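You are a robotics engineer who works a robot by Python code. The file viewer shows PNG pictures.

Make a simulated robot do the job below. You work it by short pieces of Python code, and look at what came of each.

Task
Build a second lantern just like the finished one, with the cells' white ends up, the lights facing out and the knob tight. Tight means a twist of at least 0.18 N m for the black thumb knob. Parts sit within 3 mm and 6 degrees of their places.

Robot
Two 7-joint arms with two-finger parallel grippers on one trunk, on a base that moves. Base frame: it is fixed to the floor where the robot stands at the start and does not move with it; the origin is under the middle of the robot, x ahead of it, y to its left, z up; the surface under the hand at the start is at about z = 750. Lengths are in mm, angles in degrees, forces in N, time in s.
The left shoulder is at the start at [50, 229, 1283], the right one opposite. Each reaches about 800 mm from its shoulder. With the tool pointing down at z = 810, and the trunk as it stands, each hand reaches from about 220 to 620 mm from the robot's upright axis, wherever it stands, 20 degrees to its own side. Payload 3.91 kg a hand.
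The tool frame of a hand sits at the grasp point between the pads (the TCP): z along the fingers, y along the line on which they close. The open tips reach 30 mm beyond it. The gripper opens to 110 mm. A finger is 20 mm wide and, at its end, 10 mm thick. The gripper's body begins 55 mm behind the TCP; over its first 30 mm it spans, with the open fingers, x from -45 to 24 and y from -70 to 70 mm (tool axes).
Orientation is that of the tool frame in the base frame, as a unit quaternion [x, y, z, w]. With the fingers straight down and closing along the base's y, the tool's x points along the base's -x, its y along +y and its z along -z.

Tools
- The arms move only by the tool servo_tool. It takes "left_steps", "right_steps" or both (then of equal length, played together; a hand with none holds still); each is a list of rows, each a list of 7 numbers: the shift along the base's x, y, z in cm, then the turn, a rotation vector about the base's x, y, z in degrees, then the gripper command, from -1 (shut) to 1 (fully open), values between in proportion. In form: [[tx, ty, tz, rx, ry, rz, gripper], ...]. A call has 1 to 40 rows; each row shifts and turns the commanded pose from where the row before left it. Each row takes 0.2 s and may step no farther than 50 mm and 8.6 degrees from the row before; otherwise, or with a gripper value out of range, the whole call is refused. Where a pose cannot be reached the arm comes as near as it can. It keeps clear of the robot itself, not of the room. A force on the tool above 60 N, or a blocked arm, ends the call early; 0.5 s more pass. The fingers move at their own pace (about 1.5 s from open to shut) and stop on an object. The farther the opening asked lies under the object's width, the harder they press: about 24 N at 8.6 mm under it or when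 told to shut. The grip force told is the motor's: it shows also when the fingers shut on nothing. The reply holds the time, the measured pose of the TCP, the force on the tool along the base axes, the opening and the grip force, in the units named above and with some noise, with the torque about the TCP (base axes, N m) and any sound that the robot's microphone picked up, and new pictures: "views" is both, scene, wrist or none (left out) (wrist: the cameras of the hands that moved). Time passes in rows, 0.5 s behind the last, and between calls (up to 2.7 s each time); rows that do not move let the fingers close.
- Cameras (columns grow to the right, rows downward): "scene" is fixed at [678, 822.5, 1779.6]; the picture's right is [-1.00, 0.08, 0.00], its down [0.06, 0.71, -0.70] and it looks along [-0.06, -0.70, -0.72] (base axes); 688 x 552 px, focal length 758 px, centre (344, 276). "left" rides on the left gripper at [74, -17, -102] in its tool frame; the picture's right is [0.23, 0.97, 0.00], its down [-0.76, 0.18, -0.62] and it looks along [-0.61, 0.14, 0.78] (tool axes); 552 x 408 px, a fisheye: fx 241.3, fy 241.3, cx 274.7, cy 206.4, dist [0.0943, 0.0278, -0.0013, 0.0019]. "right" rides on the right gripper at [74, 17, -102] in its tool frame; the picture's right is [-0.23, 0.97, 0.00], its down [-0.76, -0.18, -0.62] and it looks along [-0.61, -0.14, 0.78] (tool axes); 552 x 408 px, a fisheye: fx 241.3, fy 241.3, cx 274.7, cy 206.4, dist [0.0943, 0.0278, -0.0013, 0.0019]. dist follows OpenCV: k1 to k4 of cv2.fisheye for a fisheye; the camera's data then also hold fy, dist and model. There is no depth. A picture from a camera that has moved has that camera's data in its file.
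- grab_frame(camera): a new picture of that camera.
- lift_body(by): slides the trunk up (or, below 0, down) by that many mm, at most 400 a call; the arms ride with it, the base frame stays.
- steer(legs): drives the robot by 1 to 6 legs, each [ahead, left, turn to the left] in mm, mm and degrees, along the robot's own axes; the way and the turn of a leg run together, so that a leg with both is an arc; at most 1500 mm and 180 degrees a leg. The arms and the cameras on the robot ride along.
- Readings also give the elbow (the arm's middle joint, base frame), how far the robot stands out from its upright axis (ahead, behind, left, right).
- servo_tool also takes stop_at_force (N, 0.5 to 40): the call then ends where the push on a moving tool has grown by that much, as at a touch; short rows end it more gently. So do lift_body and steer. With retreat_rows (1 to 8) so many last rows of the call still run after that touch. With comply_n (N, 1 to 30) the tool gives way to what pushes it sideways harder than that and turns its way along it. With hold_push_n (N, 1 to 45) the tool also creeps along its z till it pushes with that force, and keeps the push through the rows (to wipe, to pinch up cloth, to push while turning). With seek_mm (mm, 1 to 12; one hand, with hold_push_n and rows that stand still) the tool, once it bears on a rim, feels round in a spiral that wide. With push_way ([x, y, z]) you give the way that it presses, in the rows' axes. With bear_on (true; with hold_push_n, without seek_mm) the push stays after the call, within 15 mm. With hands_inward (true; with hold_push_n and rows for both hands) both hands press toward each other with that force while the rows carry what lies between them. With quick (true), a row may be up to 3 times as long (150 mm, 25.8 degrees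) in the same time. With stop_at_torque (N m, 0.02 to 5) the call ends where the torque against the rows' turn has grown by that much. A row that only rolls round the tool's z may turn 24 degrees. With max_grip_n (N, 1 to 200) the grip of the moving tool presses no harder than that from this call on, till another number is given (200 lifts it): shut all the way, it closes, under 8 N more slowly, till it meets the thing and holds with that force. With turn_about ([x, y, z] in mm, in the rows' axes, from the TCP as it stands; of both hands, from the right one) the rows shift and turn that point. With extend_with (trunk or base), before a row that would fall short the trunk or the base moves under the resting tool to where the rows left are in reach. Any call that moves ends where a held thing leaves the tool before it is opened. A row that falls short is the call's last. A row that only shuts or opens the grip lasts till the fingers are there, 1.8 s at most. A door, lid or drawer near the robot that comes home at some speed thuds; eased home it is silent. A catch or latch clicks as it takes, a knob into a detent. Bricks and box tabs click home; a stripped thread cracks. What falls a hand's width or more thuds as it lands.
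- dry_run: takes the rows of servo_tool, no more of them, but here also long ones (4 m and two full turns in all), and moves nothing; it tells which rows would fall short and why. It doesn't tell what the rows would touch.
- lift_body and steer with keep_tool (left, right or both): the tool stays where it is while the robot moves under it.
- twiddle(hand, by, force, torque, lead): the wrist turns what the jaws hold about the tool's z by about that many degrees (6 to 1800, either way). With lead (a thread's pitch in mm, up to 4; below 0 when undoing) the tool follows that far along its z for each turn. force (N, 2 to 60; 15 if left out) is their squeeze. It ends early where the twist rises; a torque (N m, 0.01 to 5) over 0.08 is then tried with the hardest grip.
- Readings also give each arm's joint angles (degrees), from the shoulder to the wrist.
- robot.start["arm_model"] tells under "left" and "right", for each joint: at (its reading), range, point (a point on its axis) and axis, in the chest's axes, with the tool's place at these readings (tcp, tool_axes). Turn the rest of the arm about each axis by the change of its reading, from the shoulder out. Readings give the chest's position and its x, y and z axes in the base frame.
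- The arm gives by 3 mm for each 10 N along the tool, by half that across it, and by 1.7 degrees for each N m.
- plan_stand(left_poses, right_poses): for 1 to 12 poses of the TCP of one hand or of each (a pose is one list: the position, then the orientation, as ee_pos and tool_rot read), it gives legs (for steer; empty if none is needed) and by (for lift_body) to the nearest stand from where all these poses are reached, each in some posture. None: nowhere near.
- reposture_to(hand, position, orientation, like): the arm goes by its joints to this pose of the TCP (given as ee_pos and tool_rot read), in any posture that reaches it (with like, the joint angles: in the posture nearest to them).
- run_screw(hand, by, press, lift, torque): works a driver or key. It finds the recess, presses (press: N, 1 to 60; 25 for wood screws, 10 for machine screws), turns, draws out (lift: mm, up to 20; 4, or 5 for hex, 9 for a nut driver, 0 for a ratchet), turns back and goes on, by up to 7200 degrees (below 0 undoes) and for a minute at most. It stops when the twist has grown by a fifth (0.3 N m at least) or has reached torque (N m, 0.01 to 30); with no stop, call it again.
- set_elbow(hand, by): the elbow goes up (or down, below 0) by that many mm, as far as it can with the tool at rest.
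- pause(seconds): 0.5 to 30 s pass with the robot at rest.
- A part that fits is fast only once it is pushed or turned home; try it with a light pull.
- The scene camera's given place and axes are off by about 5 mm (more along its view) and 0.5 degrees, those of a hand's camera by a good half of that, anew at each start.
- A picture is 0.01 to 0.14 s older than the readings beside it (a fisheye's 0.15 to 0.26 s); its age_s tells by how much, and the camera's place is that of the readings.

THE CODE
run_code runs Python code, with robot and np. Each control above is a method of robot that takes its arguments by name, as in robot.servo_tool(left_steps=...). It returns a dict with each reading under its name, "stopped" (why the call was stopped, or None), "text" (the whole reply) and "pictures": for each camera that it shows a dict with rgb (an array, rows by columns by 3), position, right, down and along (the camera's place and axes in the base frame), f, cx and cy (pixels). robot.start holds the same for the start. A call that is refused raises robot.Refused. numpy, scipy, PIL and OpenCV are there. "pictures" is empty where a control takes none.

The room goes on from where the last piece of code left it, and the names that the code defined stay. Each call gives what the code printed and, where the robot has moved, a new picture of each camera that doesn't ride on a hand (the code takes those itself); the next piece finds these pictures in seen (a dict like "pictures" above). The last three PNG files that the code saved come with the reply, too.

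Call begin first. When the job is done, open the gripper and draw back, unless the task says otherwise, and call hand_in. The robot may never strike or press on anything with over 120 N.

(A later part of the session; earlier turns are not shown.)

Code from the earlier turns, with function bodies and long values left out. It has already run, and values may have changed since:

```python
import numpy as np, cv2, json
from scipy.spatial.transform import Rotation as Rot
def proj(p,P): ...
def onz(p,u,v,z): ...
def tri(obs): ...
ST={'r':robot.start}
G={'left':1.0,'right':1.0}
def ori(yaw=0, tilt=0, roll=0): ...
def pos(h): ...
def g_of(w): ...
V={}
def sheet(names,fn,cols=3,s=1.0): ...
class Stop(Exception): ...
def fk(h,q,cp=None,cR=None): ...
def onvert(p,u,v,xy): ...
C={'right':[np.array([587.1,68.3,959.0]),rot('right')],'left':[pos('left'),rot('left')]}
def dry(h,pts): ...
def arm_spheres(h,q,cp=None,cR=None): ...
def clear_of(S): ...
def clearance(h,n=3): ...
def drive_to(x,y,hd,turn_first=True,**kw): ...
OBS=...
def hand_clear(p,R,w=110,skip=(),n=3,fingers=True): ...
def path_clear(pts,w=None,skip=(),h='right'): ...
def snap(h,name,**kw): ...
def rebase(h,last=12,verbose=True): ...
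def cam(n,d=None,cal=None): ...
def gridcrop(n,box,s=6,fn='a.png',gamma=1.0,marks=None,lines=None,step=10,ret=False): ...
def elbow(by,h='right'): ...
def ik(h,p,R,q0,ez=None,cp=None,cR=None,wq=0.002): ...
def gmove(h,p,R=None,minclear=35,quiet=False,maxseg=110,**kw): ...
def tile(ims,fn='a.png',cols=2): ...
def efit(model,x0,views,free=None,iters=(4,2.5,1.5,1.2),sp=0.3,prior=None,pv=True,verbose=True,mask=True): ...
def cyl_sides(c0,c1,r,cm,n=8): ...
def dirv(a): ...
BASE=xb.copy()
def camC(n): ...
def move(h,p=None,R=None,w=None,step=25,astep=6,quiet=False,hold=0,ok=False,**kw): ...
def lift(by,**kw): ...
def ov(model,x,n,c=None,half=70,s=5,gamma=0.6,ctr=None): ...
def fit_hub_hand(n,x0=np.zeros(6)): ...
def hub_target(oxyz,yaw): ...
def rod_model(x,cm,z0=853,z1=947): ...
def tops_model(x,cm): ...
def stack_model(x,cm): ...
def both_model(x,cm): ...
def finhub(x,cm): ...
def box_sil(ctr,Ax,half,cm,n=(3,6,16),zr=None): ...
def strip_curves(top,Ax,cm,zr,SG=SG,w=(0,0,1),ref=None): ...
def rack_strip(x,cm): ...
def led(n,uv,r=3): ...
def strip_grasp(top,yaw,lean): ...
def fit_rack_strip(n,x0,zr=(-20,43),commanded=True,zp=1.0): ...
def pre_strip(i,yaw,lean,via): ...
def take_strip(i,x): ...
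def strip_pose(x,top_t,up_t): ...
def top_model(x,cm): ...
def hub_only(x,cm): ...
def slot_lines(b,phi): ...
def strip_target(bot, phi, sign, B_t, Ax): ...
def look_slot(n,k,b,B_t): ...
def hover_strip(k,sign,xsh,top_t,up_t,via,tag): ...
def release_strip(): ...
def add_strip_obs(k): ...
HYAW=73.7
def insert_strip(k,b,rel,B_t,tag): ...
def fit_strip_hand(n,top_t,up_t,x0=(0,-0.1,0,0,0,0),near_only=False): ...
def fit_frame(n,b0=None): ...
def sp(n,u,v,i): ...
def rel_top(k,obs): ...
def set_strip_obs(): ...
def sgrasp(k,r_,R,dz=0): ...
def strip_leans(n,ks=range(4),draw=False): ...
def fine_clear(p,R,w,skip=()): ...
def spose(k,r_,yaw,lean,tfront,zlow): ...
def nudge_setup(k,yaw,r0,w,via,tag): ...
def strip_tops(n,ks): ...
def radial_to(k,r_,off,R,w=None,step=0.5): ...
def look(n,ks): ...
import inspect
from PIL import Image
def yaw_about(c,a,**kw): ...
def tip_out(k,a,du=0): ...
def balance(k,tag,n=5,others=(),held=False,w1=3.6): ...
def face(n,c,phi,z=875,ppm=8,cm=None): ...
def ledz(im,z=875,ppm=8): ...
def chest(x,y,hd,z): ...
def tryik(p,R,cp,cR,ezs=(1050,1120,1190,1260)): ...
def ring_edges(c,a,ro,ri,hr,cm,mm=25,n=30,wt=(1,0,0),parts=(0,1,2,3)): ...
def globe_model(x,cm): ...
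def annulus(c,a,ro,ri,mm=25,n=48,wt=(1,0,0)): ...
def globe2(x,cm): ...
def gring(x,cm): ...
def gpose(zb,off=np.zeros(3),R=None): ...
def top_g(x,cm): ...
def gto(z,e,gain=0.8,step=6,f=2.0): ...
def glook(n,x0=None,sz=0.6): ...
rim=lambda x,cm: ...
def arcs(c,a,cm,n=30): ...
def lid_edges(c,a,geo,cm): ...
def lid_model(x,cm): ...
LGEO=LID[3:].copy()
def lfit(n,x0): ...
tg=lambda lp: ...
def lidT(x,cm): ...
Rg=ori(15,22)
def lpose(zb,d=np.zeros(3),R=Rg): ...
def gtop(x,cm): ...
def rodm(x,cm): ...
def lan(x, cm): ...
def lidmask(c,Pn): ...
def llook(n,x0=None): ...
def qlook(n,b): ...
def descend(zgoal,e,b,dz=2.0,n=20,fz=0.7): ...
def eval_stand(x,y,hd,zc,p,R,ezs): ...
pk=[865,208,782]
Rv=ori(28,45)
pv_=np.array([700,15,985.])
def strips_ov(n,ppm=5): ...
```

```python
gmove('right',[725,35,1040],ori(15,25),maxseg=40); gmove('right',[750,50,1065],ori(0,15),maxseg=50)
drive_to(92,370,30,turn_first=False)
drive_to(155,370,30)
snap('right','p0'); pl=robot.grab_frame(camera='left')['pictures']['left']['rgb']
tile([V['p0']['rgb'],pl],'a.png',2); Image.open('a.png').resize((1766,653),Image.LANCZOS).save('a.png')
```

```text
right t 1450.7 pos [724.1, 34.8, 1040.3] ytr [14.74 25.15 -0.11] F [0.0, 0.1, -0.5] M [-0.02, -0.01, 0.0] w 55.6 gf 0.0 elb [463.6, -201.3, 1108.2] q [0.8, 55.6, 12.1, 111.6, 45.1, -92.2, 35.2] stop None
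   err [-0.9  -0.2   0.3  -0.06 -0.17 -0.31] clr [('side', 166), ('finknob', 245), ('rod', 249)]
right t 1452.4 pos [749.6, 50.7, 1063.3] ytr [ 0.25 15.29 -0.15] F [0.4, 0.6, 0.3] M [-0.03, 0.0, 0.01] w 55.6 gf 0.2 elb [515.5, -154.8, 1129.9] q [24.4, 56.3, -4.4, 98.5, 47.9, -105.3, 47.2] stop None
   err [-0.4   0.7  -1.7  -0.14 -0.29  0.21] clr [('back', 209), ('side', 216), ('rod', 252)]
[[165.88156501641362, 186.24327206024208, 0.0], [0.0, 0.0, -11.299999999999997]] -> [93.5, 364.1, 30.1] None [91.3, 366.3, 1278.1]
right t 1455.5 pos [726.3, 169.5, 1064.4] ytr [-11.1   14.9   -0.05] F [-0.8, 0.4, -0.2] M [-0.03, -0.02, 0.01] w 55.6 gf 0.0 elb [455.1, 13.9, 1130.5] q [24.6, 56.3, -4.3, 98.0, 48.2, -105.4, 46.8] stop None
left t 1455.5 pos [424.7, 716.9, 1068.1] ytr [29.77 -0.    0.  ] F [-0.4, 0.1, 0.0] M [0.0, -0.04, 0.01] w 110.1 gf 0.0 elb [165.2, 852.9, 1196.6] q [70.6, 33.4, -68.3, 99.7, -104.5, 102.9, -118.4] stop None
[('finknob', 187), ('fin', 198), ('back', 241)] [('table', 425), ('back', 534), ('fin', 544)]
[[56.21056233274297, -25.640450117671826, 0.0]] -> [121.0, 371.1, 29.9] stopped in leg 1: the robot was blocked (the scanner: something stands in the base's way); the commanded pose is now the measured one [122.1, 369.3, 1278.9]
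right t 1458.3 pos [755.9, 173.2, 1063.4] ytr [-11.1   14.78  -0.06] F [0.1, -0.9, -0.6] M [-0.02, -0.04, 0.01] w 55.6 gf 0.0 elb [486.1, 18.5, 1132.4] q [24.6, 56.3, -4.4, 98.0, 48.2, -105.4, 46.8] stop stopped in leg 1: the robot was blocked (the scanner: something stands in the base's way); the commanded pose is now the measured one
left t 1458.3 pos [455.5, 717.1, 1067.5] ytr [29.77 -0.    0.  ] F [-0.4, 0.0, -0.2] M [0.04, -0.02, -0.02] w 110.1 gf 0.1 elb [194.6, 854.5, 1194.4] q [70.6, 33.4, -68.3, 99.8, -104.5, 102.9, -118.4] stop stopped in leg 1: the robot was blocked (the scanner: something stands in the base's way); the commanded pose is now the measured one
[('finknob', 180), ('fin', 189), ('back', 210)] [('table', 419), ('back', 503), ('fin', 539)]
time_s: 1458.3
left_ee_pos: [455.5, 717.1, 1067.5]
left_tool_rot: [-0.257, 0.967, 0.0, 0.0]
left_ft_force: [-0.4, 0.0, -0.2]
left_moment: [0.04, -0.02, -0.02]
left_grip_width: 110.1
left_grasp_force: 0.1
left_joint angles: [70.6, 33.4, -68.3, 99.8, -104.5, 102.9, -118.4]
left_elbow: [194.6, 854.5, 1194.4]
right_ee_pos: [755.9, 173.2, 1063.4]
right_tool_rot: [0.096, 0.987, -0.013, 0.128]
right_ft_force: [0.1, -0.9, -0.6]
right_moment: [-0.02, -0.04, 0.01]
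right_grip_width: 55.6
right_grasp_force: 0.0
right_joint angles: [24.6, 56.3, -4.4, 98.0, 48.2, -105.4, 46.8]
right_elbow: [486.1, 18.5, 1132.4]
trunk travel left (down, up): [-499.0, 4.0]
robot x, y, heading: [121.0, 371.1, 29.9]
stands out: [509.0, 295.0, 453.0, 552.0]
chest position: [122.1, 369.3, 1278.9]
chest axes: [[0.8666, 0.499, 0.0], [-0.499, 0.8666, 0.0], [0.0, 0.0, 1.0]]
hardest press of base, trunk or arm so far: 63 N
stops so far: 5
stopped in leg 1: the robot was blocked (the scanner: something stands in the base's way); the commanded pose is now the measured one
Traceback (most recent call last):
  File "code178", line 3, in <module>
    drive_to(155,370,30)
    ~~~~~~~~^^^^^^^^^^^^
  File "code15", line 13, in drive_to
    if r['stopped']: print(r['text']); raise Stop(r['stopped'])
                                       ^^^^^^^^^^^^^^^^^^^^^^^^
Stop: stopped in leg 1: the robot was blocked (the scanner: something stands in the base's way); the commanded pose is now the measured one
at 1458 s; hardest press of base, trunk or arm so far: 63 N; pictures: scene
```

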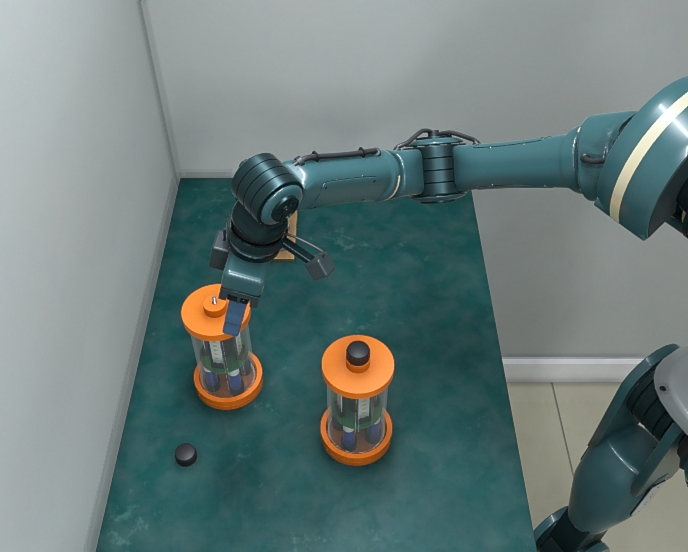

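```python
for lean in(22,30):
  for yaw in(-20,-35):
    R_=ori(yaw,lean); p_=np.array([865,208,783.])-8*dirv(yaw)
    print(lean,yaw,hand_clear(p_,R_,50,skip=('table','knob')))
    for zc in(1230,1275): eval_stand(121,371,30,zc,p_,R_,(zc-170,zc-130))
snap('right','p0',save='a.png')
```

```text
22 -20 [('lid2', 24.4), ('globe', 30.4), ('hubon', 36.8)]
(121, 371, 30, 1230) ez 1060 [ 43.  40. -47.  45.  41. -58.  54.] e 0.0 [ 530.  124. 1060.] [('finknob', 6), ('fin', 22), ('lid2', 60)]
(121, 371, 30, 1230) ez 1100 [ 56.  45. -80.  45.  61. -50.  62.] e 0.0 [ 551.  119. 1100.] [('finknob', 31), ('fin', 38), ('lid2', 60)]
(121, 371, 30, 1275) ez 1105 [ 48.  34. -61.  28.  51. -47.  52.] e 0.0 [ 538.  162. 1105.] [('finknob', 29), ('fin', 38), ('lid2', 64)]
(121, 371, 30, 1275) ez 1145 [  63.   34. -119.   28.   97.  -35.   57.] e 0.0 [ 561.  175. 1145.] [('finknob', 52), ('fin', 53), ('lid2', 64)]
22 -35 [('lid2', 23.7), ('globe', 29.7), ('hubon', 36.9)]
(121, 371, 30, 1230) ez 1060 [ 46.  36. -45.  39.  35. -63.  68.] e 0.0 [ 536.  151. 1060.] [('finknob', 8), ('fin', 24), ('lid2', 76)]
(121, 371, 30, 1230) ez 1100 [ 58.  40. -83.  39.  61. -55.  76.] e 0.0 [ 558.  145. 1100.] [('finknob', 33), ('fin', 44), ('lid2', 76)]
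(121, 371, 30, 1275) ez 1105 [ 50.  23. -23.  13.  16. -50.  57.] e 0.0 [ 540.  217. 1105.] [('finknob', 39), ('fin', 47), ('lid2', 81)]
(121, 371, 30, 1275) ez 1145 [ 55.  20.  11.   3. -18. -45.  54.] e 0.1 [ 551.  227. 1125.] [('finknob', 52), ('fin', 56), ('lid2', 81)]
30 -20 [('lid2', 24.4), ('globe', 30.4), ('hubon', 36.9)]
(121, 371, 30, 1230) ez 1060 [ 41.  43. -53.  52.  34. -54.  67.] e 0.0 [ 524.  108. 1060.] [('finknob', -1), ('fin', 8), ('lid2', 69)]
(121, 371, 30, 1230) ez 1100 [ 54.  47. -83.  52.  48. -48.  77.] e 0.0 [ 548.  107. 1100.] [('finknob', 19), ('fin', 23), ('lid2', 69)]
(121, 371, 30, 1275) ez 1105 [ 47.  38. -69.  38.  42. -43.  69.] e 0.0 [ 534.  140. 1105.] [('finknob', 17), ('fin', 23), ('lid2', 73)]
(121, 371, 30, 1275) ez 1145 [  61.   38. -112.   38.   67.  -34.   80.] e 0.0 [ 559.  155. 1145.] [('fin', 37), ('finknob', 38), ('lid2', 73)]
30 -35 [('lid2', 26.0), ('globe', 32.0), ('hubon', 39.7)]
(121, 371, 30, 1230) ez 1060 [ 45.  38. -54.  45.  31. -61.  80.] e 0.0 [ 533.  138. 1060.] [('finknob', 0), ('fin', 15), ('lid2', 87)]
(121, 371, 30, 1230) ez 1100 [ 58.  41. -87.  45.  50. -54.  89.] e 0.0 [ 556.  138. 1100.] [('finknob', 24), ('fin', 32), ('lid2', 88)]
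(121, 371, 30, 1275) ez 1105 [ 50.  31. -71.  28.  42. -49.  80.] e 0.0 [ 540.  180. 1105.] [('finknob', 26), ('fin', 33), ('lid2', 93)]
(121, 371, 30, 1275) ez 1145 [  65.   29. -134.   28.   92.  -36.   88.] e 0.0 [ 562.  204. 1144.] [('fin', 50), ('finknob', 52), ('lid2', 94)]
at 1459 s; hardest press of base, trunk or arm so far: 63 N; pictures: scene, p0.png
```

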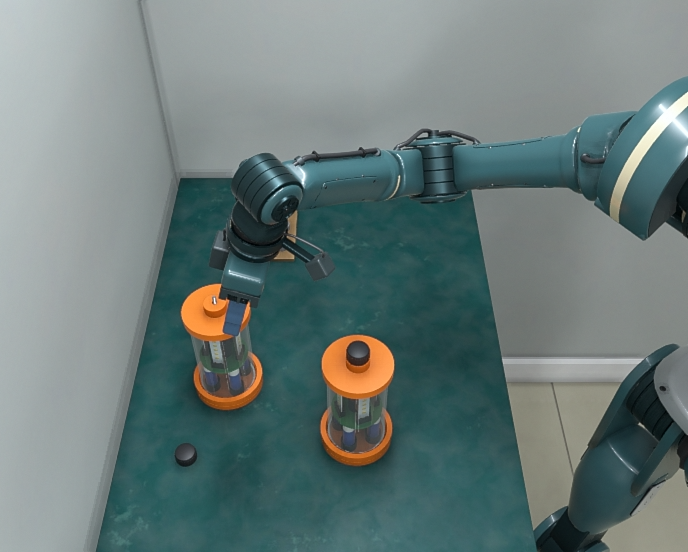

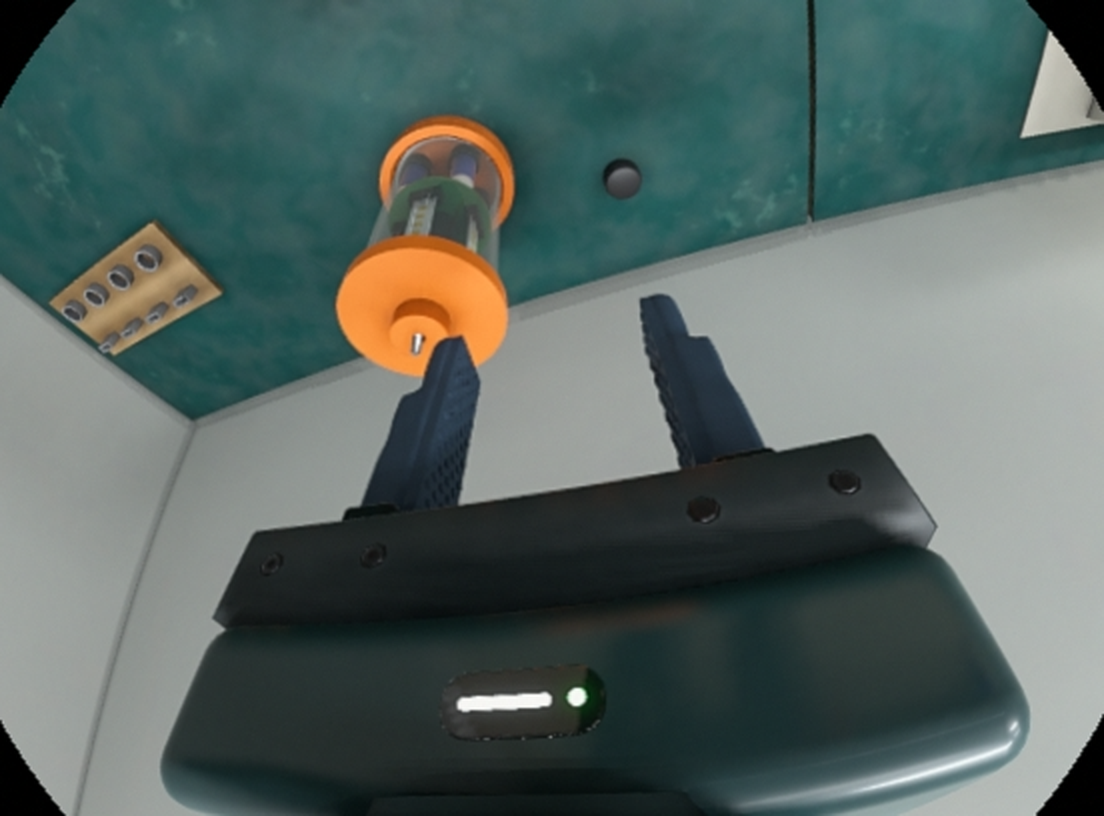

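```python
res=[]
def stand_clear(x,y,hd,zc,p,R,ez):
    cp,cR=chest(x-2,y,hd,zc)
    q,e=ik('right',np.array(p,float),R,[30,50,-40,50,50,-60,40],ez,cp,cR); S=arm_spheres('right',q,cp,cR); o=clear_of(S); k=min(o,key=o.get)
    return q,e,k,o[k],fk('right',q,cp,cR)[2][3]
for hd,xf in[(30,lambda y:117+0.075*(y-371)),(42,lambda y:86+0.075*(y-122)),(55,lambda y:90+0.075*(y-122))]:
  for y in(150,230,310,450,550,630):
    best=None
    for lean in(15,25,35):
      for yaw in(0,-25,-50):
        R_=ori(yaw,lean); p_=np.array([865,208,783.])-8*dirv(yaw); hc=hand_clear(p_,R_,50,skip=('table','knob'),n=1)[0][1]
        if hc<20: continue
        for zc in(1180,1230,1275):
            for dz in(-140,-100):
                q,e,k,c,el=stand_clear(xf(y),y,hd,zc,p_,R_,zc+dz)
                if e<0.3 and q[3]>25 and q[1]<74 and q[2]>-100 and(best is None or c>best[0]): best=(round(c),k,hc,lean,yaw,zc,q.round(),el.round())
    print(hd,y,best)
```

```text
30 150 None
30 230 (3, 'finknob', 24.9, 25, -25, 1180, array([ 59.,  23., -59.,  33.,  37., -65.,  69.]), array([ 541.,   91., 1040.]))
30 310 (37, 'finknob', 24.9, 15, -25, 1180, array([ 67.,  37., -89.,  38.,  74., -60.,  62.]), array([ 564.,  107., 1080.]))
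30 450 (45, 'finknob', 24.9, 25, -25, 1275, array([ 54.,  44., -95.,  33.,  74., -36.,  61.]), array([ 548.,  199., 1135.]))
30 550 (52, 'fin', 24.9, 25, -25, 1275, array([ 50.,  49., -97.,  25.,  95., -30.,  39.]), array([ 545.,  268., 1135.]))
30 630 (55, 'fin', 38.9, 35, -50, 1230, array([ 40.,  55., -61.,  34.,  47., -44.,  78.]), array([ 530.,  308., 1090.]))
42 150 (29, 'finknob', 24.9, 25, -25, 1180, array([ 69.,  31., -99.,  30.,  71., -57.,  79.]), array([ 566.,   81., 1080.]))
42 230 (47, 'finknob', 24.9, 15, -25, 1180, array([ 64.,  45., -84.,  41.,  72., -62.,  69.]), array([ 580.,   80., 1080.]))
42 310 (48, 'fin', 24.9, 25, -25, 1230, array([ 61.,  54., -99.,  50.,  67., -46.,  83.]), array([ 580.,  112., 1130.]))
42 450 (69, 'finknob', 30.5, 25, -50, 1275, array([ 46.,  52., -86.,  30.,  74., -45.,  85.]), array([ 570.,  239., 1135.]))
42 550 (70, 'fin', 30.5, 25, -50, 1230, array([ 40.,  68., -80.,  41.,  77., -43.,  78.]), array([ 564.,  264., 1130.]))
42 630 (74, 'fin', 38.9, 35, -50, 1230, array([ 34.,  70., -85.,  38.,  72., -33.,  86.]), array([ 560.,  329., 1130.]))
55 150 (54, 'finknob', 23.4, 15, -50, 1180, array([ 62.,  50., -81.,  36.,  73., -69.,  96.]), array([ 603.,   89., 1080.]))
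55 230 (72, 'lid2', 23.4, 15, -50, 1230, array([ 58.,  57., -96.,  40.,  87., -56.,  95.]), array([ 610.,  125., 1130.]))
55 310 (73, 'finknob', 23.4, 15, -50, 1230, array([ 40.,  67., -72.,  49.,  78., -56.,  92.]), array([ 604.,  136., 1130.]))
55 450 (87, 'fin', 30.5, 25, -50, 1275, array([ 33.,  71., -91.,  45.,  85., -35.,  94.]), array([ 605.,  248., 1175.]))
55 550 (83, 'fin', 23.4, 15, -50, 1230, array([-13.,  73., -22.,  36.,  95., -46.,  56.]), array([ 578.,  287., 1130.]))
55 630 (89, 'fin', 30.5, 25, -50, 1230, array([-18.,  73., -32.,  30., 105., -33.,  53.]), array([ 578.,  359., 1130.]))
at 1459 s; hardest press of base, trunk or arm so far: 63 N; pictures: none, as the robot has not moved
```

```python
pl=robot.grab_frame(camera='left')['pictures']['left']['rgb']; Image.fromarray(pl).resize((1104,816),Image.LANCZOS).save('a.png')
for lean,yaw in[(22,-40),(15,-40),(10,-40),(22,-25)]:
    R_=ori(yaw,lean); p_=np.array([865,208,783.])-8*dirv(yaw); print(lean,yaw,hand_clear(p_,R_,50,skip=('table','knob')))
    for zc in(1235,1275): eval_stand(108,400,55,zc,p_,R_,(zc-150,zc-110))
print(robot.plan_stand(right_poses=[[*(np.array([865,208,783.])-8*dirv(-40)),*ori(-40,22).as_quat().tolist()]])['text'])
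sheet([n for n in ['f1','f3','v0','o0'] ],'b.png',2,1.3)
```

```text
22 -40 [('lid2', 24.2), ('globe', 30.2), ('hubon', 37.4)]
(108, 400, 55, 1235) ez 1085 [ -6.  62.  -4.  57.  47. -59.  77.] e 0.0 [ 551.  157. 1085.] [('finknob', 26), ('fin', 38), ('lid2', 81)]
(108, 400, 55, 1235) ez 1125 [  1.  71. -29.  57.  61. -51.  84.] e 0.0 [ 574.  159. 1125.] [('finknob', 52), ('fin', 58), ('lid2', 82)]
(108, 400, 55, 1275) ez 1125 [  6.  62. -27.  47.  55. -49.  78.] e 0.0 [ 566.  181. 1125.] [('finknob', 51), ('fin', 57), ('lid2', 84)]
(108, 400, 55, 1275) ez 1165 [ 27.  70. -73.  47.  77. -39.  85.] e 0.0 [ 594.  197. 1165.] [('fin', 74), ('finknob', 78), ('lid2', 86)]
15 -40 [('lid2', 21.8), ('globe', 27.8), ('hubon', 34.5)]
(108, 400, 55, 1235) ez 1085 [ -2.  61.  -4.  51.  55. -61.  67.] e 0.0 [ 556.  165. 1085.] [('finknob', 32), ('fin', 46), ('lid2', 70)]
(108, 400, 55, 1235) ez 1125 [  5.  71. -31.  51.  73. -52.  72.] e 0.0 [ 578.  166. 1125.] [('finknob', 60), ('fin', 66), ('lid2', 72)]
(108, 400, 55, 1275) ez 1125 [ 10.  62. -28.  40.  67. -51.  66.] e 0.0 [ 571.  192. 1125.] [('finknob', 59), ('fin', 66), ('lid2', 75)]
(108, 400, 55, 1275) ez 1165 [ 32.  68. -81.  40.  98. -40.  68.] e 0.0 [ 598.  208. 1165.] [('lid2', 75), ('globe', 82), ('fin', 85)]
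10 -40 [('lid2', 20.6), ('globe', 26.6), ('hubon', 33.1)]
(108, 400, 55, 1235) ez 1085 [  2.  61.  -5.  46.  61. -64.  60.] e 0.0 [ 562.  175. 1085.] [('finknob', 36), ('fin', 52), ('lid2', 64)]
(108, 400, 55, 1235) ez 1125 [ 10.  70. -36.  46.  83. -54.  64.] e 0.0 [ 583.  174. 1125.] [('lid2', 66), ('finknob', 66), ('fin', 72)]
(108, 400, 55, 1275) ez 1125 [ 16.  61. -32.  32.  75. -53.  56.] e 0.0 [ 577.  206. 1125.] [('finknob', 66), ('lid2', 68), ('fin', 72)]
(108, 400, 55, 1275) ez 1165 [  41.   66. -100.   32.  122.  -41.   53.] e 0.0 [ 604.  227. 1164.] [('lid2', 68), ('globe', 75), ('S0', 87)]
22 -25 [('lid2', 24.9), ('globe', 30.9), ('hubon', 37.4)]
(108, 400, 55, 1235) ez 1085 [-14.  61.   3.  61.  49. -54.  61.] e 0.0 [ 539.  141. 1085.] [('finknob', 20), ('fin', 33), ('lid2', 67)]
(108, 400, 55, 1235) ez 1125 [-11.  71. -17.  61.  61. -46.  69.] e 0.0 [ 563.  142. 1125.] [('finknob', 45), ('fin', 49), ('lid2', 68)]
(108, 400, 55, 1275) ez 1125 [ -3.  62. -18.  51.  56. -44.  63.] e 0.0 [ 555.  163. 1125.] [('finknob', 44), ('fin', 48), ('lid2', 70)]
(108, 400, 55, 1275) ez 1165 [ 14.  71. -57.  51.  74. -34.  70.] e 0.0 [ 584.  176. 1165.] [('fin', 65), ('finknob', 67), ('lid2', 70)]
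legs: [[-75.0, -150.0, 0.0], [0.0, 0.0, 30.0]]
by: -200.0
at 1459 s; hardest press of base, trunk or arm so far: 63 N; pictures: scene, a.png, b.png
```

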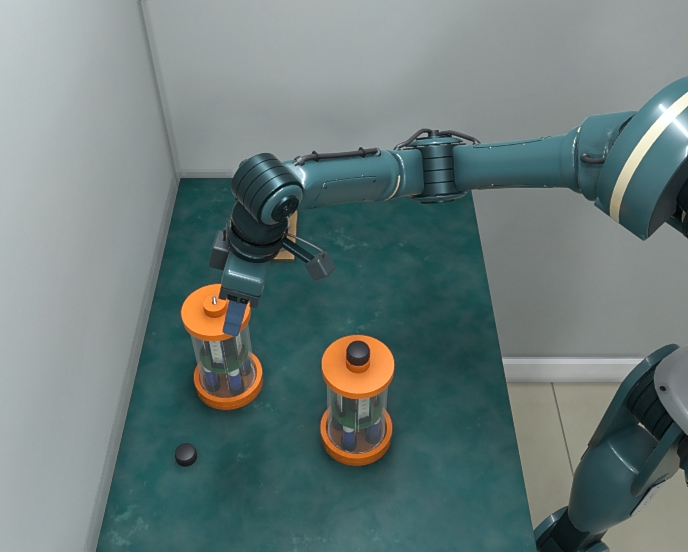

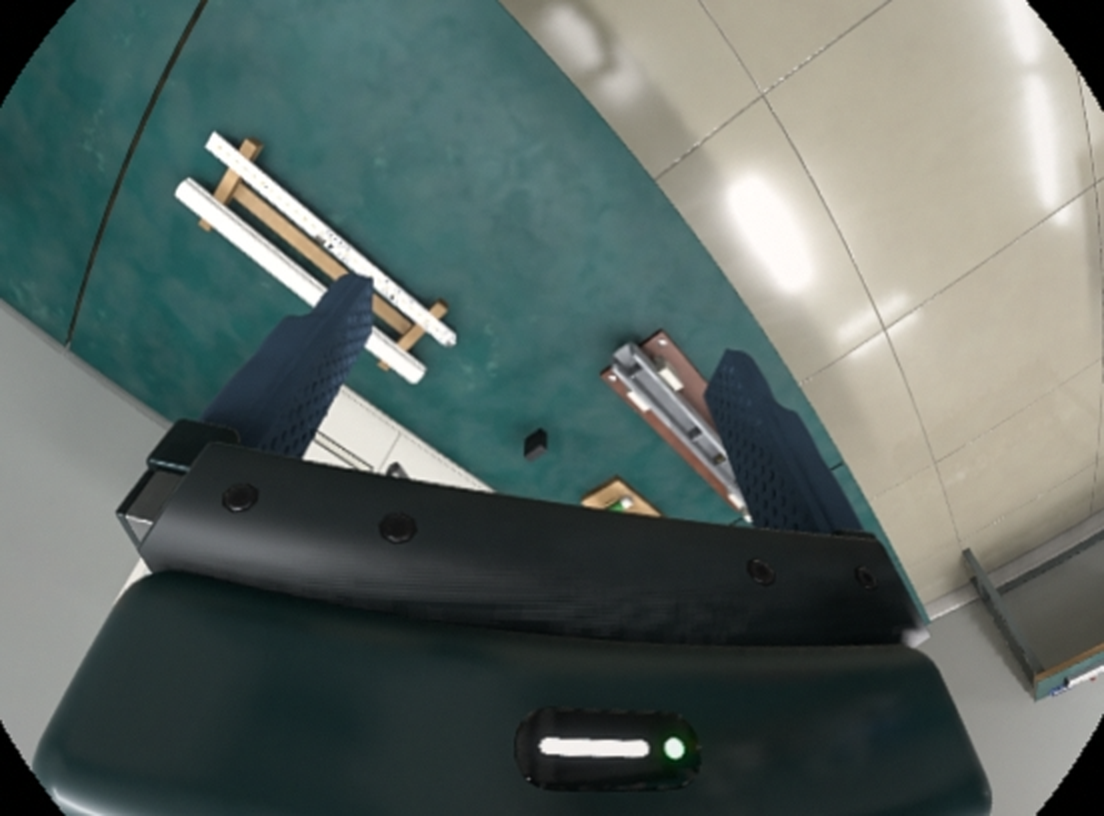

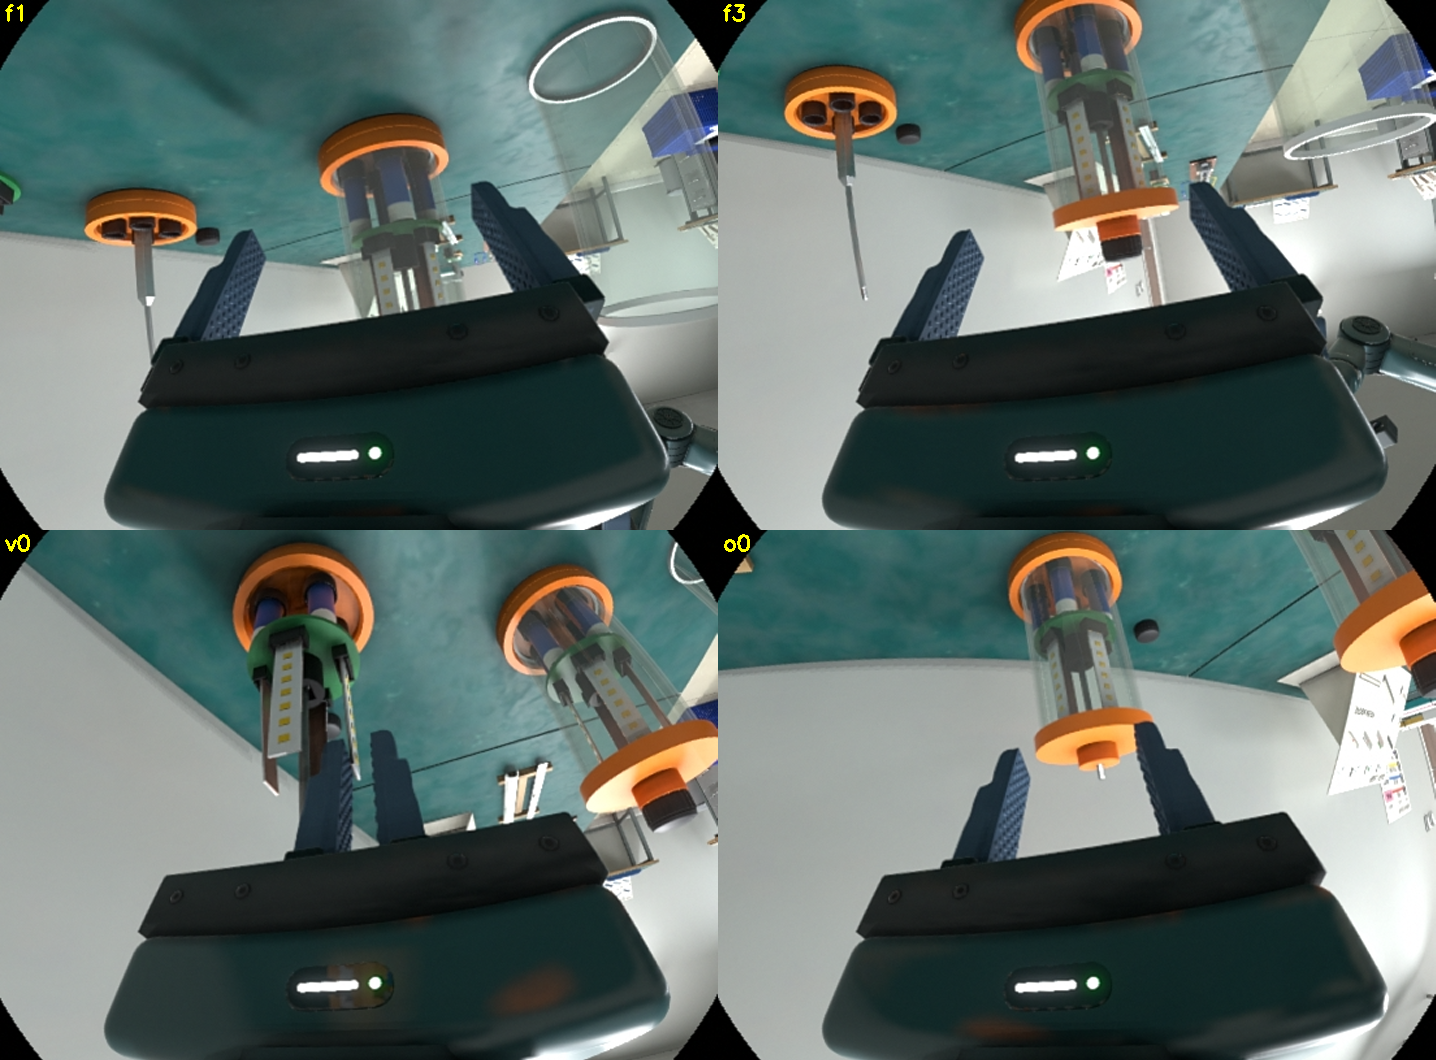

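```python
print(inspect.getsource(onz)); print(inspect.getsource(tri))
print(onz(cam('p0'),(511.5,68),750), onz(cam('o0'),(431,116),750), onz(cam('n2'),(490,131),750))
for y in(340,400):
  for zc in(1170,1210): eval_stand(106,y,55,zc,[865,208,782],ori(-25,0),(zc-100,zc-60))
```

```text
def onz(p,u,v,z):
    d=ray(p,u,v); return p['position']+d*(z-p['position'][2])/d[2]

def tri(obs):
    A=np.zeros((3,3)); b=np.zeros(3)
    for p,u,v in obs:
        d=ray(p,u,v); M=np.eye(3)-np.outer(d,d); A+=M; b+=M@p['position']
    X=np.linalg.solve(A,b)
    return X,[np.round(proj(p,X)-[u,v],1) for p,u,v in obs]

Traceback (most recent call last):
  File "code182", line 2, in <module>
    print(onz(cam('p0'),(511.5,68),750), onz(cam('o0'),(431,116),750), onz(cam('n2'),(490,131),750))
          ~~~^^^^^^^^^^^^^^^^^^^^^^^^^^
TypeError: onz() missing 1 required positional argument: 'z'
at 1459 s; hardest press of base, trunk or arm so far: 63 N; pictures: none, as the robot has not moved
```

```python
print(onz(cam('p0'),511.5,68,750), onz(cam('o0'),431,116,750), onz(cam('n2'),490,131,750))
print(onvert(cam('o0'),469.5,203,(900,560)) if False else '')
for y in(340,400):
  for zc in(1170,1210): eval_stand(106,y,55,zc,[865,208,782],ori(-25,0),(zc-100,zc-60))
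```

```text
[956.06 617.28 750.  ] [957.52 622.39 750.  ] [957.01 620.89 750.  ]

(106, 340, 55, 1170) ez 1070 [ 20.  70. -29.  46.  82. -71.  45.] e 0.0 [ 592.  129. 1070.] [('lid2', 38), ('finknob', 43), ('globe', 46)]
(106, 340, 55, 1170) ez 1110 [ 47.  76. -79.  46. 106. -62.  44.] e 0.0 [ 607.  137. 1110.] [('lid2', 45), ('globe', 53), ('back', 56)]
(106, 340, 55, 1210) ez 1110 [ 36.  68. -62.  36.  99. -62.  40.] e 0.0 [ 603.  156. 1110.] [('lid2', 47), ('globe', 55), ('back', 56)]
(106, 340, 55, 1210) ez 1150 [  69.   67. -134.   36.  145.  -51.   32.] e 0.0 [ 623.  190. 1149.] [('lid2', 53), ('back', 56), ('globe', 61)]
(106, 400, 55, 1170) ez 1070 [  9.  71. -17.  41.  83. -71.  37.] e 0.0 [ 583.  171. 1070.] [('finknob', 33), ('lid2', 45), ('globe', 53)]
(106, 400, 55, 1170) ez 1110 [ 35.  79. -69.  41. 110. -61.  35.] e 0.0 [ 599.  179. 1110.] [('lid2', 49), ('back', 56), ('globe', 57)]
(106, 400, 55, 1210) ez 1110 [ 30.  70. -59.  30. 106. -62.  30.] e 0.0 [ 598.  203. 1110.] [('lid2', 51), ('back', 56), ('globe', 59)]
(106, 400, 55, 1210) ez 1150 [  66.   67. -144.   30.  163.  -52.   19.] e 0.1 [ 619.  239. 1142.] [('lid2', 53), ('back', 56), ('globe', 61)]
at 1459 s; hardest press of base, trunk or arm so far: 63 N; pictures: none, as the robot has not moved
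```

```python
OBS['placard']=(880,720,130,1100)
drive_to(80,345,55,turn_first=False)
drive_to(104,348,55)
```

```text
[[-48.5532967139347, -2.1880078173122115, 0.0], [0.0, 0.0, 25.1]] -> [81.6, 345.9, 55.2] None [80.3, 343.7, 1278.7]
right t 1461.0 pos [738.6, 434.2, 1064.0] ytr [14.05 14.91 -0.22] F [0.1, 1.5, 0.1] M [-0.01, -0.03, 0.0] w 55.6 gf 0.1 elb [560.4, 179.9, 1132.9] q [24.7, 56.2, -4.5, 97.9, 48.1, -105.5, 46.9] stop None
left t 1461.0 pos [234.8, 800.8, 1068.2] ytr [55.18 -0.11 -0.2 ] F [-0.1, 0.4, 0.3] M [-0.01, -0.01, 0.0] w 110.1 gf 0.1 elb [-57.3, 815.7, 1195.4] q [70.5, 33.5, -68.3, 99.8, -104.4, 102.8, -118.4] stop None
[('finknob', 106), ('fin', 136), ('placard', 217)] [('placard', 496), ('fin', 683), ('finknob', 706)]
[[14.568331467270339, -17.14449527573621, 0.0]] -> [101.4, 347.0, 55.1] None [104.2, 345.6, 1279.4]
right t 1462.2 pos [761.1, 437.2, 1063.4] ytr [14.03 14.93 -0.1 ] F [0.0, -0.3, -0.1] M [-0.01, -0.01, -0.01] w 55.6 gf 0.1 elb [582.2, 180.7, 1130.3] q [24.6, 56.3, -4.4, 98.0, 48.2, -105.4, 46.8] stop None
left t 1462.2 pos [258.2, 802.7, 1068.1] ytr [55.18 -0.15 -0.05] F [0.0, -0.7, -0.3] M [-0.01, 0.02, 0.02] w 110.1 gf 0.1 elb [-35.3, 814.5, 1197.7] q [70.6, 33.4, -68.3, 99.8, -104.5, 102.8, -118.4] stop None
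[('finknob', 103), ('fin', 136), ('placard', 206)] [('placard', 473), ('fin', 674), ('finknob', 696)]
at 1462 s; hardest press of base, trunk or arm so far: 63 N; pictures: scene
```

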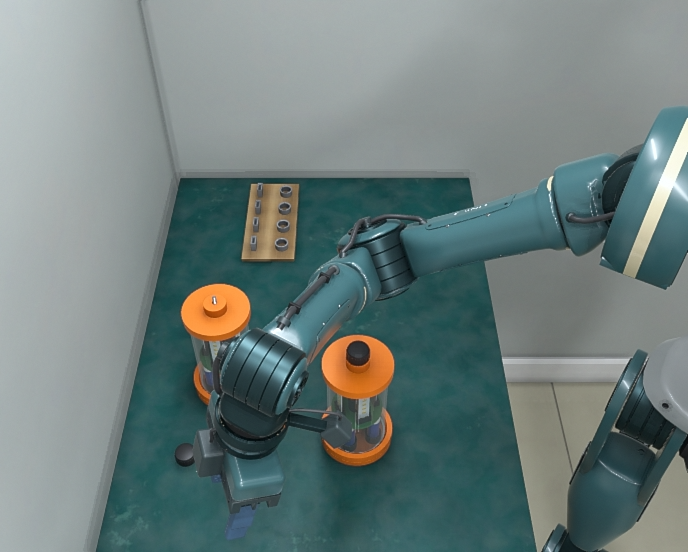

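```python
def cmove(p,R,seg=35,minc=30,**kw):
    p=np.asarray(p,float)
    while True:
        p0,R0_=C['right']; d=np.linalg.norm(p-p0); rv=(R*R0_.inv()).as_rotvec(); a=np.degrees(np.linalg.norm(rv))
        f=min(1,seg/max(d,1e-6),(seg/3)/max(a,1e-6)); f=1 if f>0.85 else f
        move('right',p0+(p-p0)*f,Rot.from_rotvec(rv*f)*R0_,quiet=True,**kw)
        cl=clearance('right',2); print(pos('right').round(),ST['r']['right_joint angles'],ST['r']['right_elbow'][2],cl)
        if cl[0][1]<minc: raise Stop('near '+str(cl))
        if f==1: break
Rk=ori(-20,0); G['right']=g_of(54)
pts=[([835,290,1000],ori(-5,5)),([862,220,950],Rk)]
print(path_clear(pts),dry('right',pts))
for p_,R_ in pts: cmove(p_,R_,seg=60)
snap('right','q0',save='a.png')
```

```text
[('back', 99.2), ('back', 44.0)] every row is in reach
[ 787.  386. 1044.] [16.1, 62.0, 0.8, 92.7, 54.1, -100.1, 47.6] 1146.3 [('finknob', 122), ('fin', 151)]
[ 813.  337. 1022.] [10.7, 63.6, 6.0, 84.4, 56.0, -97.7, 44.8] 1149.5 [('finknob', 129), ('back', 144)]
[ 835.  289. 1001.] [7.1, 64.3, 10.1, 75.4, 57.1, -95.3, 41.9] 1149.8 [('back', 110), ('finknob', 134)]
[853. 243. 966.] [8.5, 63.4, 10.4, 62.4, 56.7, -92.5, 40.9] 1149.4 [('back', 76), ('finknob', 129)]
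[862. 220. 950.] [11.7, 62.8, 9.2, 54.0, 56.1, -90.8, 39.5] 1150.2 [('back', 59), ('finknob', 126)]
at 1469 s; hardest press of base, trunk or arm so far: 63 N; pictures: scene, q0.png
```

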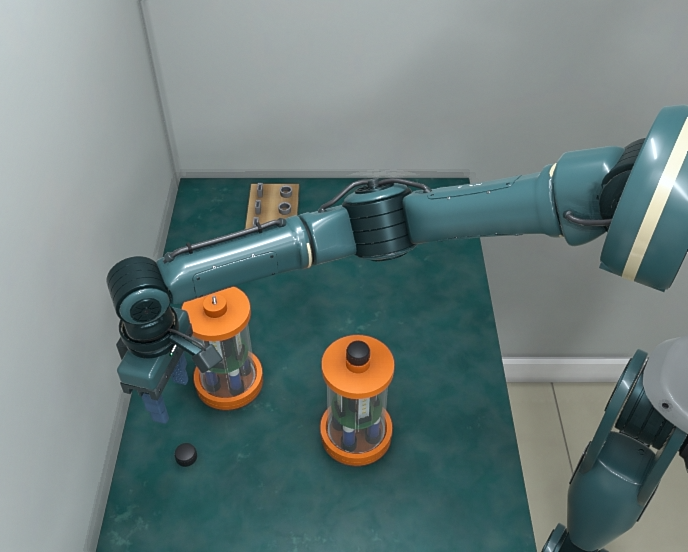

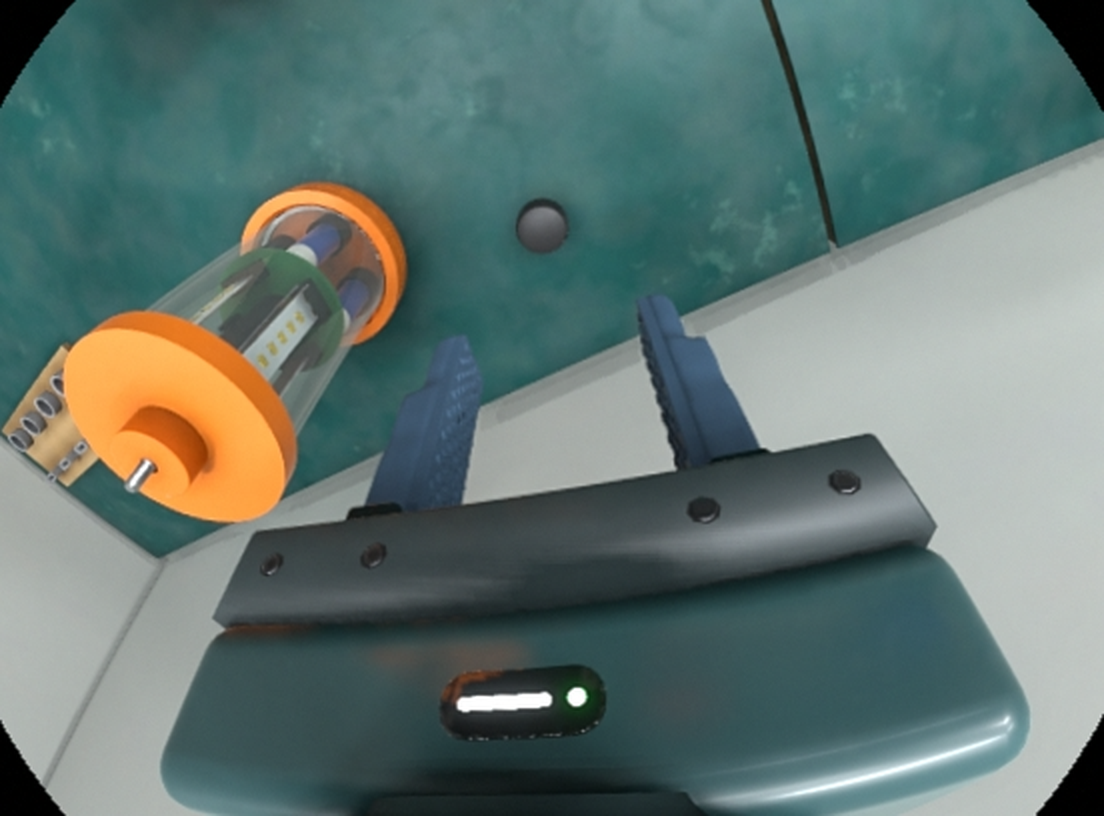

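```python
print(hand_clear(np.array([862,220,880.]),Rk,54))
lift(-70,stop_at_force=5); snap('right','q1')
elbow(35)
cmove([863,213,835],Rk,seg=25,step=6,stop_at_force=3); snap('right','q2')
def knob_edges(c,a,geo,cm,mm=10):
    rk,h1=geo; arc=arcs(np.asarray(c,float),a,cm)
    return [(arc(0,rk,-70,70,n=20),(0,1,0),1,mm),(arc(h1,rk,-260,-100,n=24),(-1,1,0),1,mm)]+[(s,(0,1,0),1,mm) for s in cyl_sides(np.asarray(c)+np.asarray(a)*2,np.asarray(c)+np.asarray(a)*(h1-1),rk,cm,4)]
ims=[]
for n in['o0','n0','q1','q2']:
    c=cam(n); u_=proj(c,np.array([865,208,758.])); ims.append(gridcrop(n,np.r_[u_-30,u_+30],8,gamma=0.55,ret=True))
tile(ims,'a.png',4)
```

```text
[('lid2', 34.7), ('globe', 41.0), ('back', 44.0)]
None [102.6, 345.6, 1209.1] [101.5, 347.0, 55.1]
right t 1473.7 pos [862.7, 220.8, 881.0] ytr [-20.04  -0.11  -0.02] F [-0.5, -0.3, 0.1] M [-0.02, 0.0, 0.0] w 53.7 gf 0.1 elb [574.1, 133.5, 1076.4] q [11.6, 63.6, 8.2, 54.1, 57.2, -90.5, 39.9] stop None
[('back', 60), ('finknob', 63), ('fin', 87)] [('placard', 458), ('fin', 646), ('finknob', 673)]
elbow [578.7, 122.8, 1111.2] [11.4, 71.0, -6.7, 54.0, 71.7, -83.6, 43.2] [('back', 60), ('finknob', 91), ('lid2', 113)]
[862. 216. 855.] [12.3, 68.5, -7.5, 50.8, 70.2, -81.3, 41.2] 1100.8 [('back', 59), ('finknob', 76)]
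[862. 212. 834.] [14.0, 66.1, -8.7, 46.9, 68.7, -79.1, 38.8] 1086.6 [('back', 59), ('finknob', 62)]
at 1479 s; hardest press of base, trunk or arm so far: 63 N; pictures: scene, a.png
```

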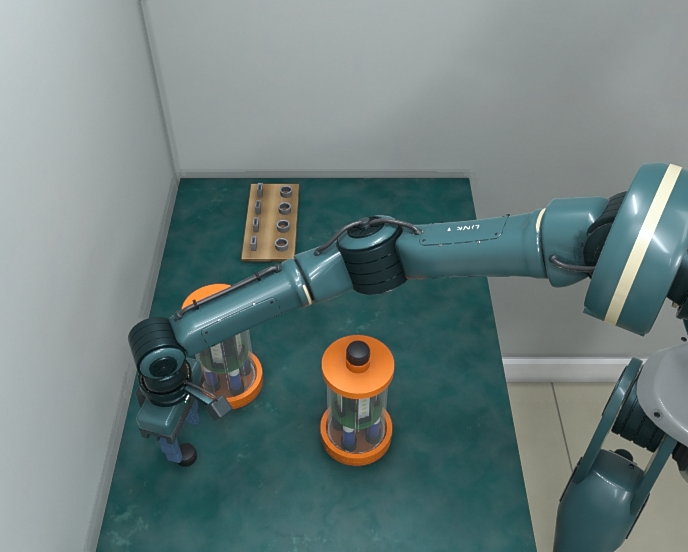

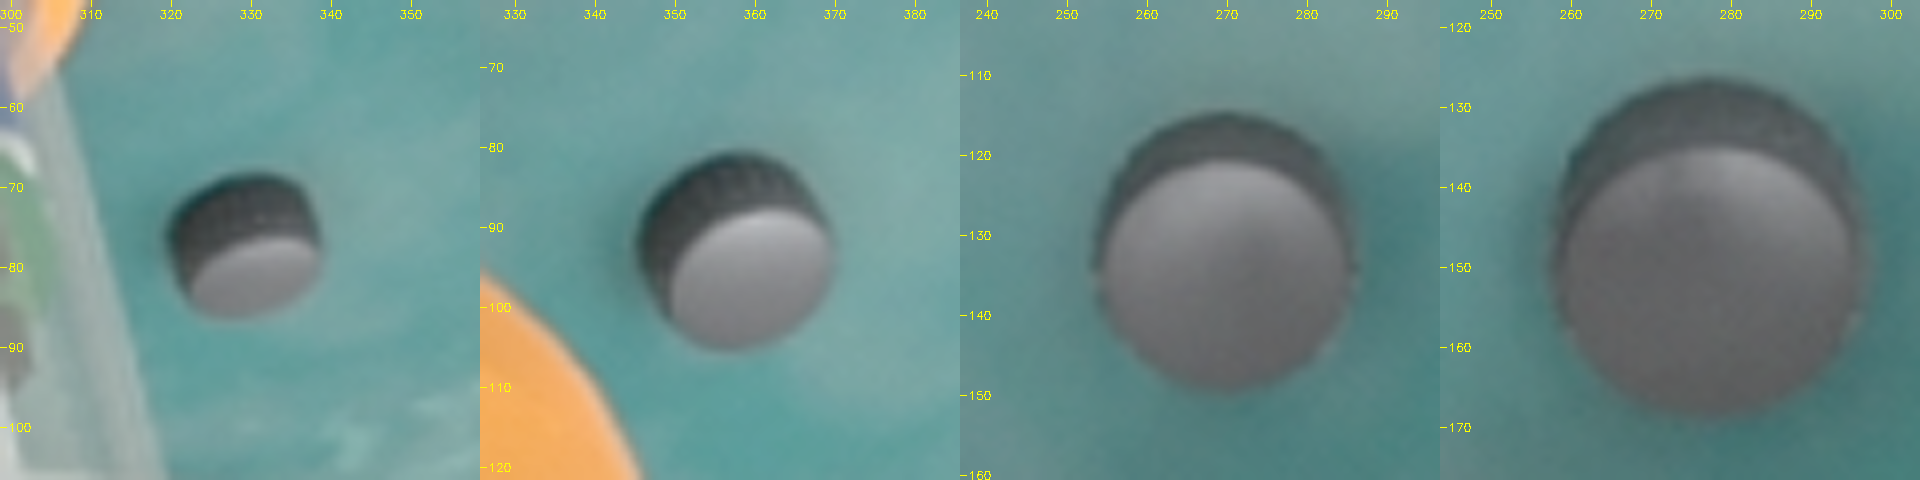

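```python
def knob_edges(c,a,geo,cm,wt=(-1,1,0),mm=5):
    rk,h1,rd,h2=geo; c=np.asarray(c,float); a=np.asarray(a,float); arc=arcs(c,a,cm)
    return [(arc(0.5,rk,-70,70,n=24),(0,1,0),1,6),(arc(h1,rk,-255,-105,n=24),wt,1,mm),(arc(h2,rd,-70,70,n=24),(1,1,1),-1,20)]+[(s,wt,1,mm) for s in cyl_sides(c+a*3,c+a*(h1-2),rk,cm,4)]
def knobm(x,cm): return knob_edges(x[:3],[0,0,1],x[3:],cm)
vs=['o0','n0','q0','q1','q2']
x=efit(knobm,[865,208,750,16,15,14.5,16],vs,free=[0,1],iters=(4,3))
KN=efit(knobm,x,vs,prior=lambda x:[(x[2]-750)/0.3],sp=0.5)
tile([ov(knobm,KN,n,half=30,s=8,gamma=0.55) for n in['o0','n0','q1','q2']],'a.png',4)
```

```text
fit [866.47 209.4  750.    16.    15.    14.5   16.  ] sd [0.16 0.15] n 400 mad 0.13 D [[-0.2, 0.4, 0.1], [0.0, -0.1, -0.0], [0.2, 0.3, 0.1], [-0.2, -0.4, 0.1], [0.1, -0.3, 0.1]]
fit [866.37 209.38 749.84  15.89  15.45  14.35  16.21] sd [0.28 0.25 0.27 0.09 0.39 0.12 0.35] n 400 mad 0.10 D [[-0.2, 0.5, 0.2], [0.0, 0.0, 0.0], [0.2, 0.3, 0.1], [-0.2, -0.5, 0.1], [0.2, -0.3, 0.1]]
at 1479 s; hardest press of base, trunk or arm so far: 63 N; pictures: a.png
```

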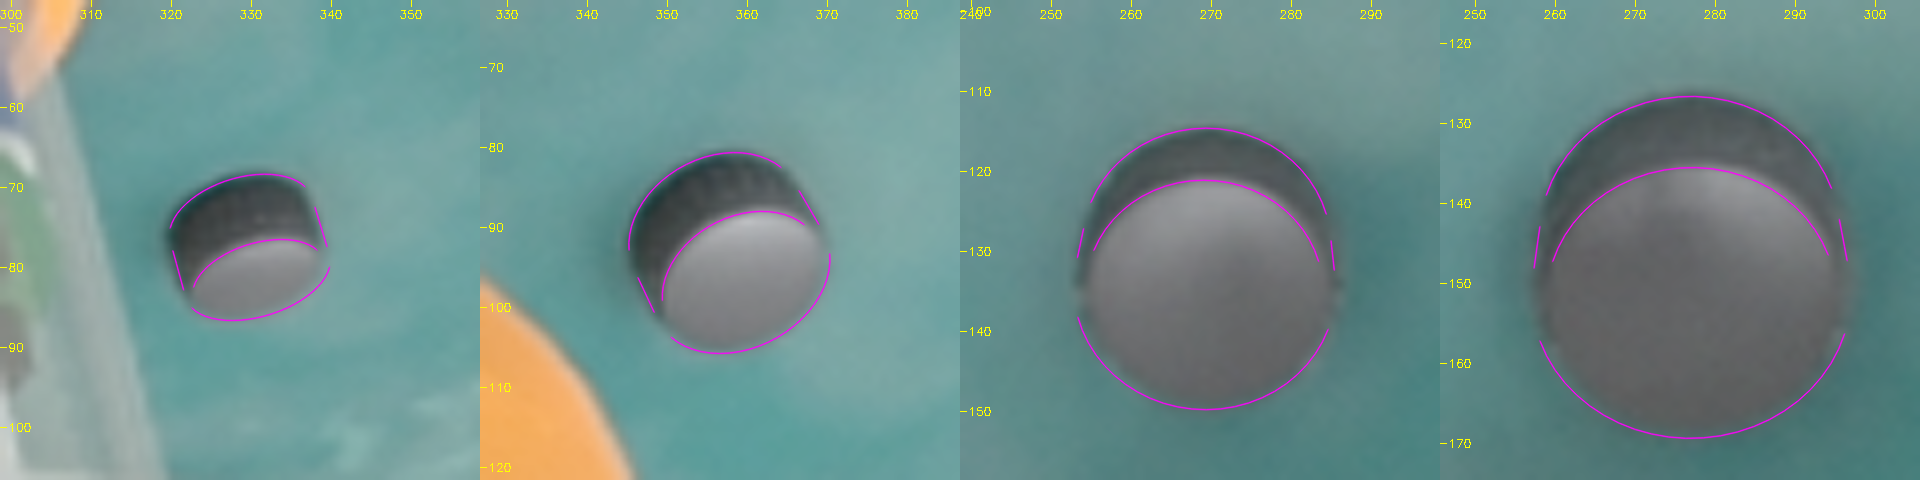

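```python
KGEO=KN[3:].copy()
def kfit(n,x0,sz=0.5): return efit(lambda x,cm:knob_edges(x[:3],[0,0,1],KGEO,cm),x0,[camC(n)],pv=False,prior=lambda x:[(x[2]-750)/sz])
rebase('right',last=2)
elbow(30); snap('right','q3'); kp=kfit('q3',KN[:3])
print(hand_clear(kp+[0,0,33],Rk,54,skip=('knob','table')))
cmove(kp+[0,0,55],Rk,seg=15,step=4,stop_at_force=2.5); snap('right','q4'); kp=kfit('q4',kp)
```

```text
rebase [-0.78 -1.16 -1.23  0.04  0.23  0.02] sd [0.22 0.24 0.27 0.11 0.02 0.06] 2
elbow [586.8, 130.3, 1114.5] [18.9, 71.8, -27.3, 47.0, 82.2, -73.1, 40.5] [('back', 59), ('lid2', 79), ('finknob', 83)]
fit [865.46 209.7  749.92] sd [0.17 0.13 0.41] n 80 mad 0.10 D 
[('lid2', 26.2), ('globe', 32.2), ('hubon', 38.6)]
[863. 212. 819.] [20.7, 69.2, -27.7, 43.3, 80.5, -72.4, 38.5] 1105.1 [('back', 58), ('lid2', 68)]
[864. 210. 806.] [21.5, 67.3, -28.0, 40.6, 79.4, -70.8, 37.1] 1096.6 [('back', 58), ('lid2', 59)]
fit [866.71 209.21 750.05] sd [0.17 0.12 0.37] n 79 mad 0.12 D
at 1484 s; hardest press of base, trunk or arm so far: 63 N; pictures: scene
```

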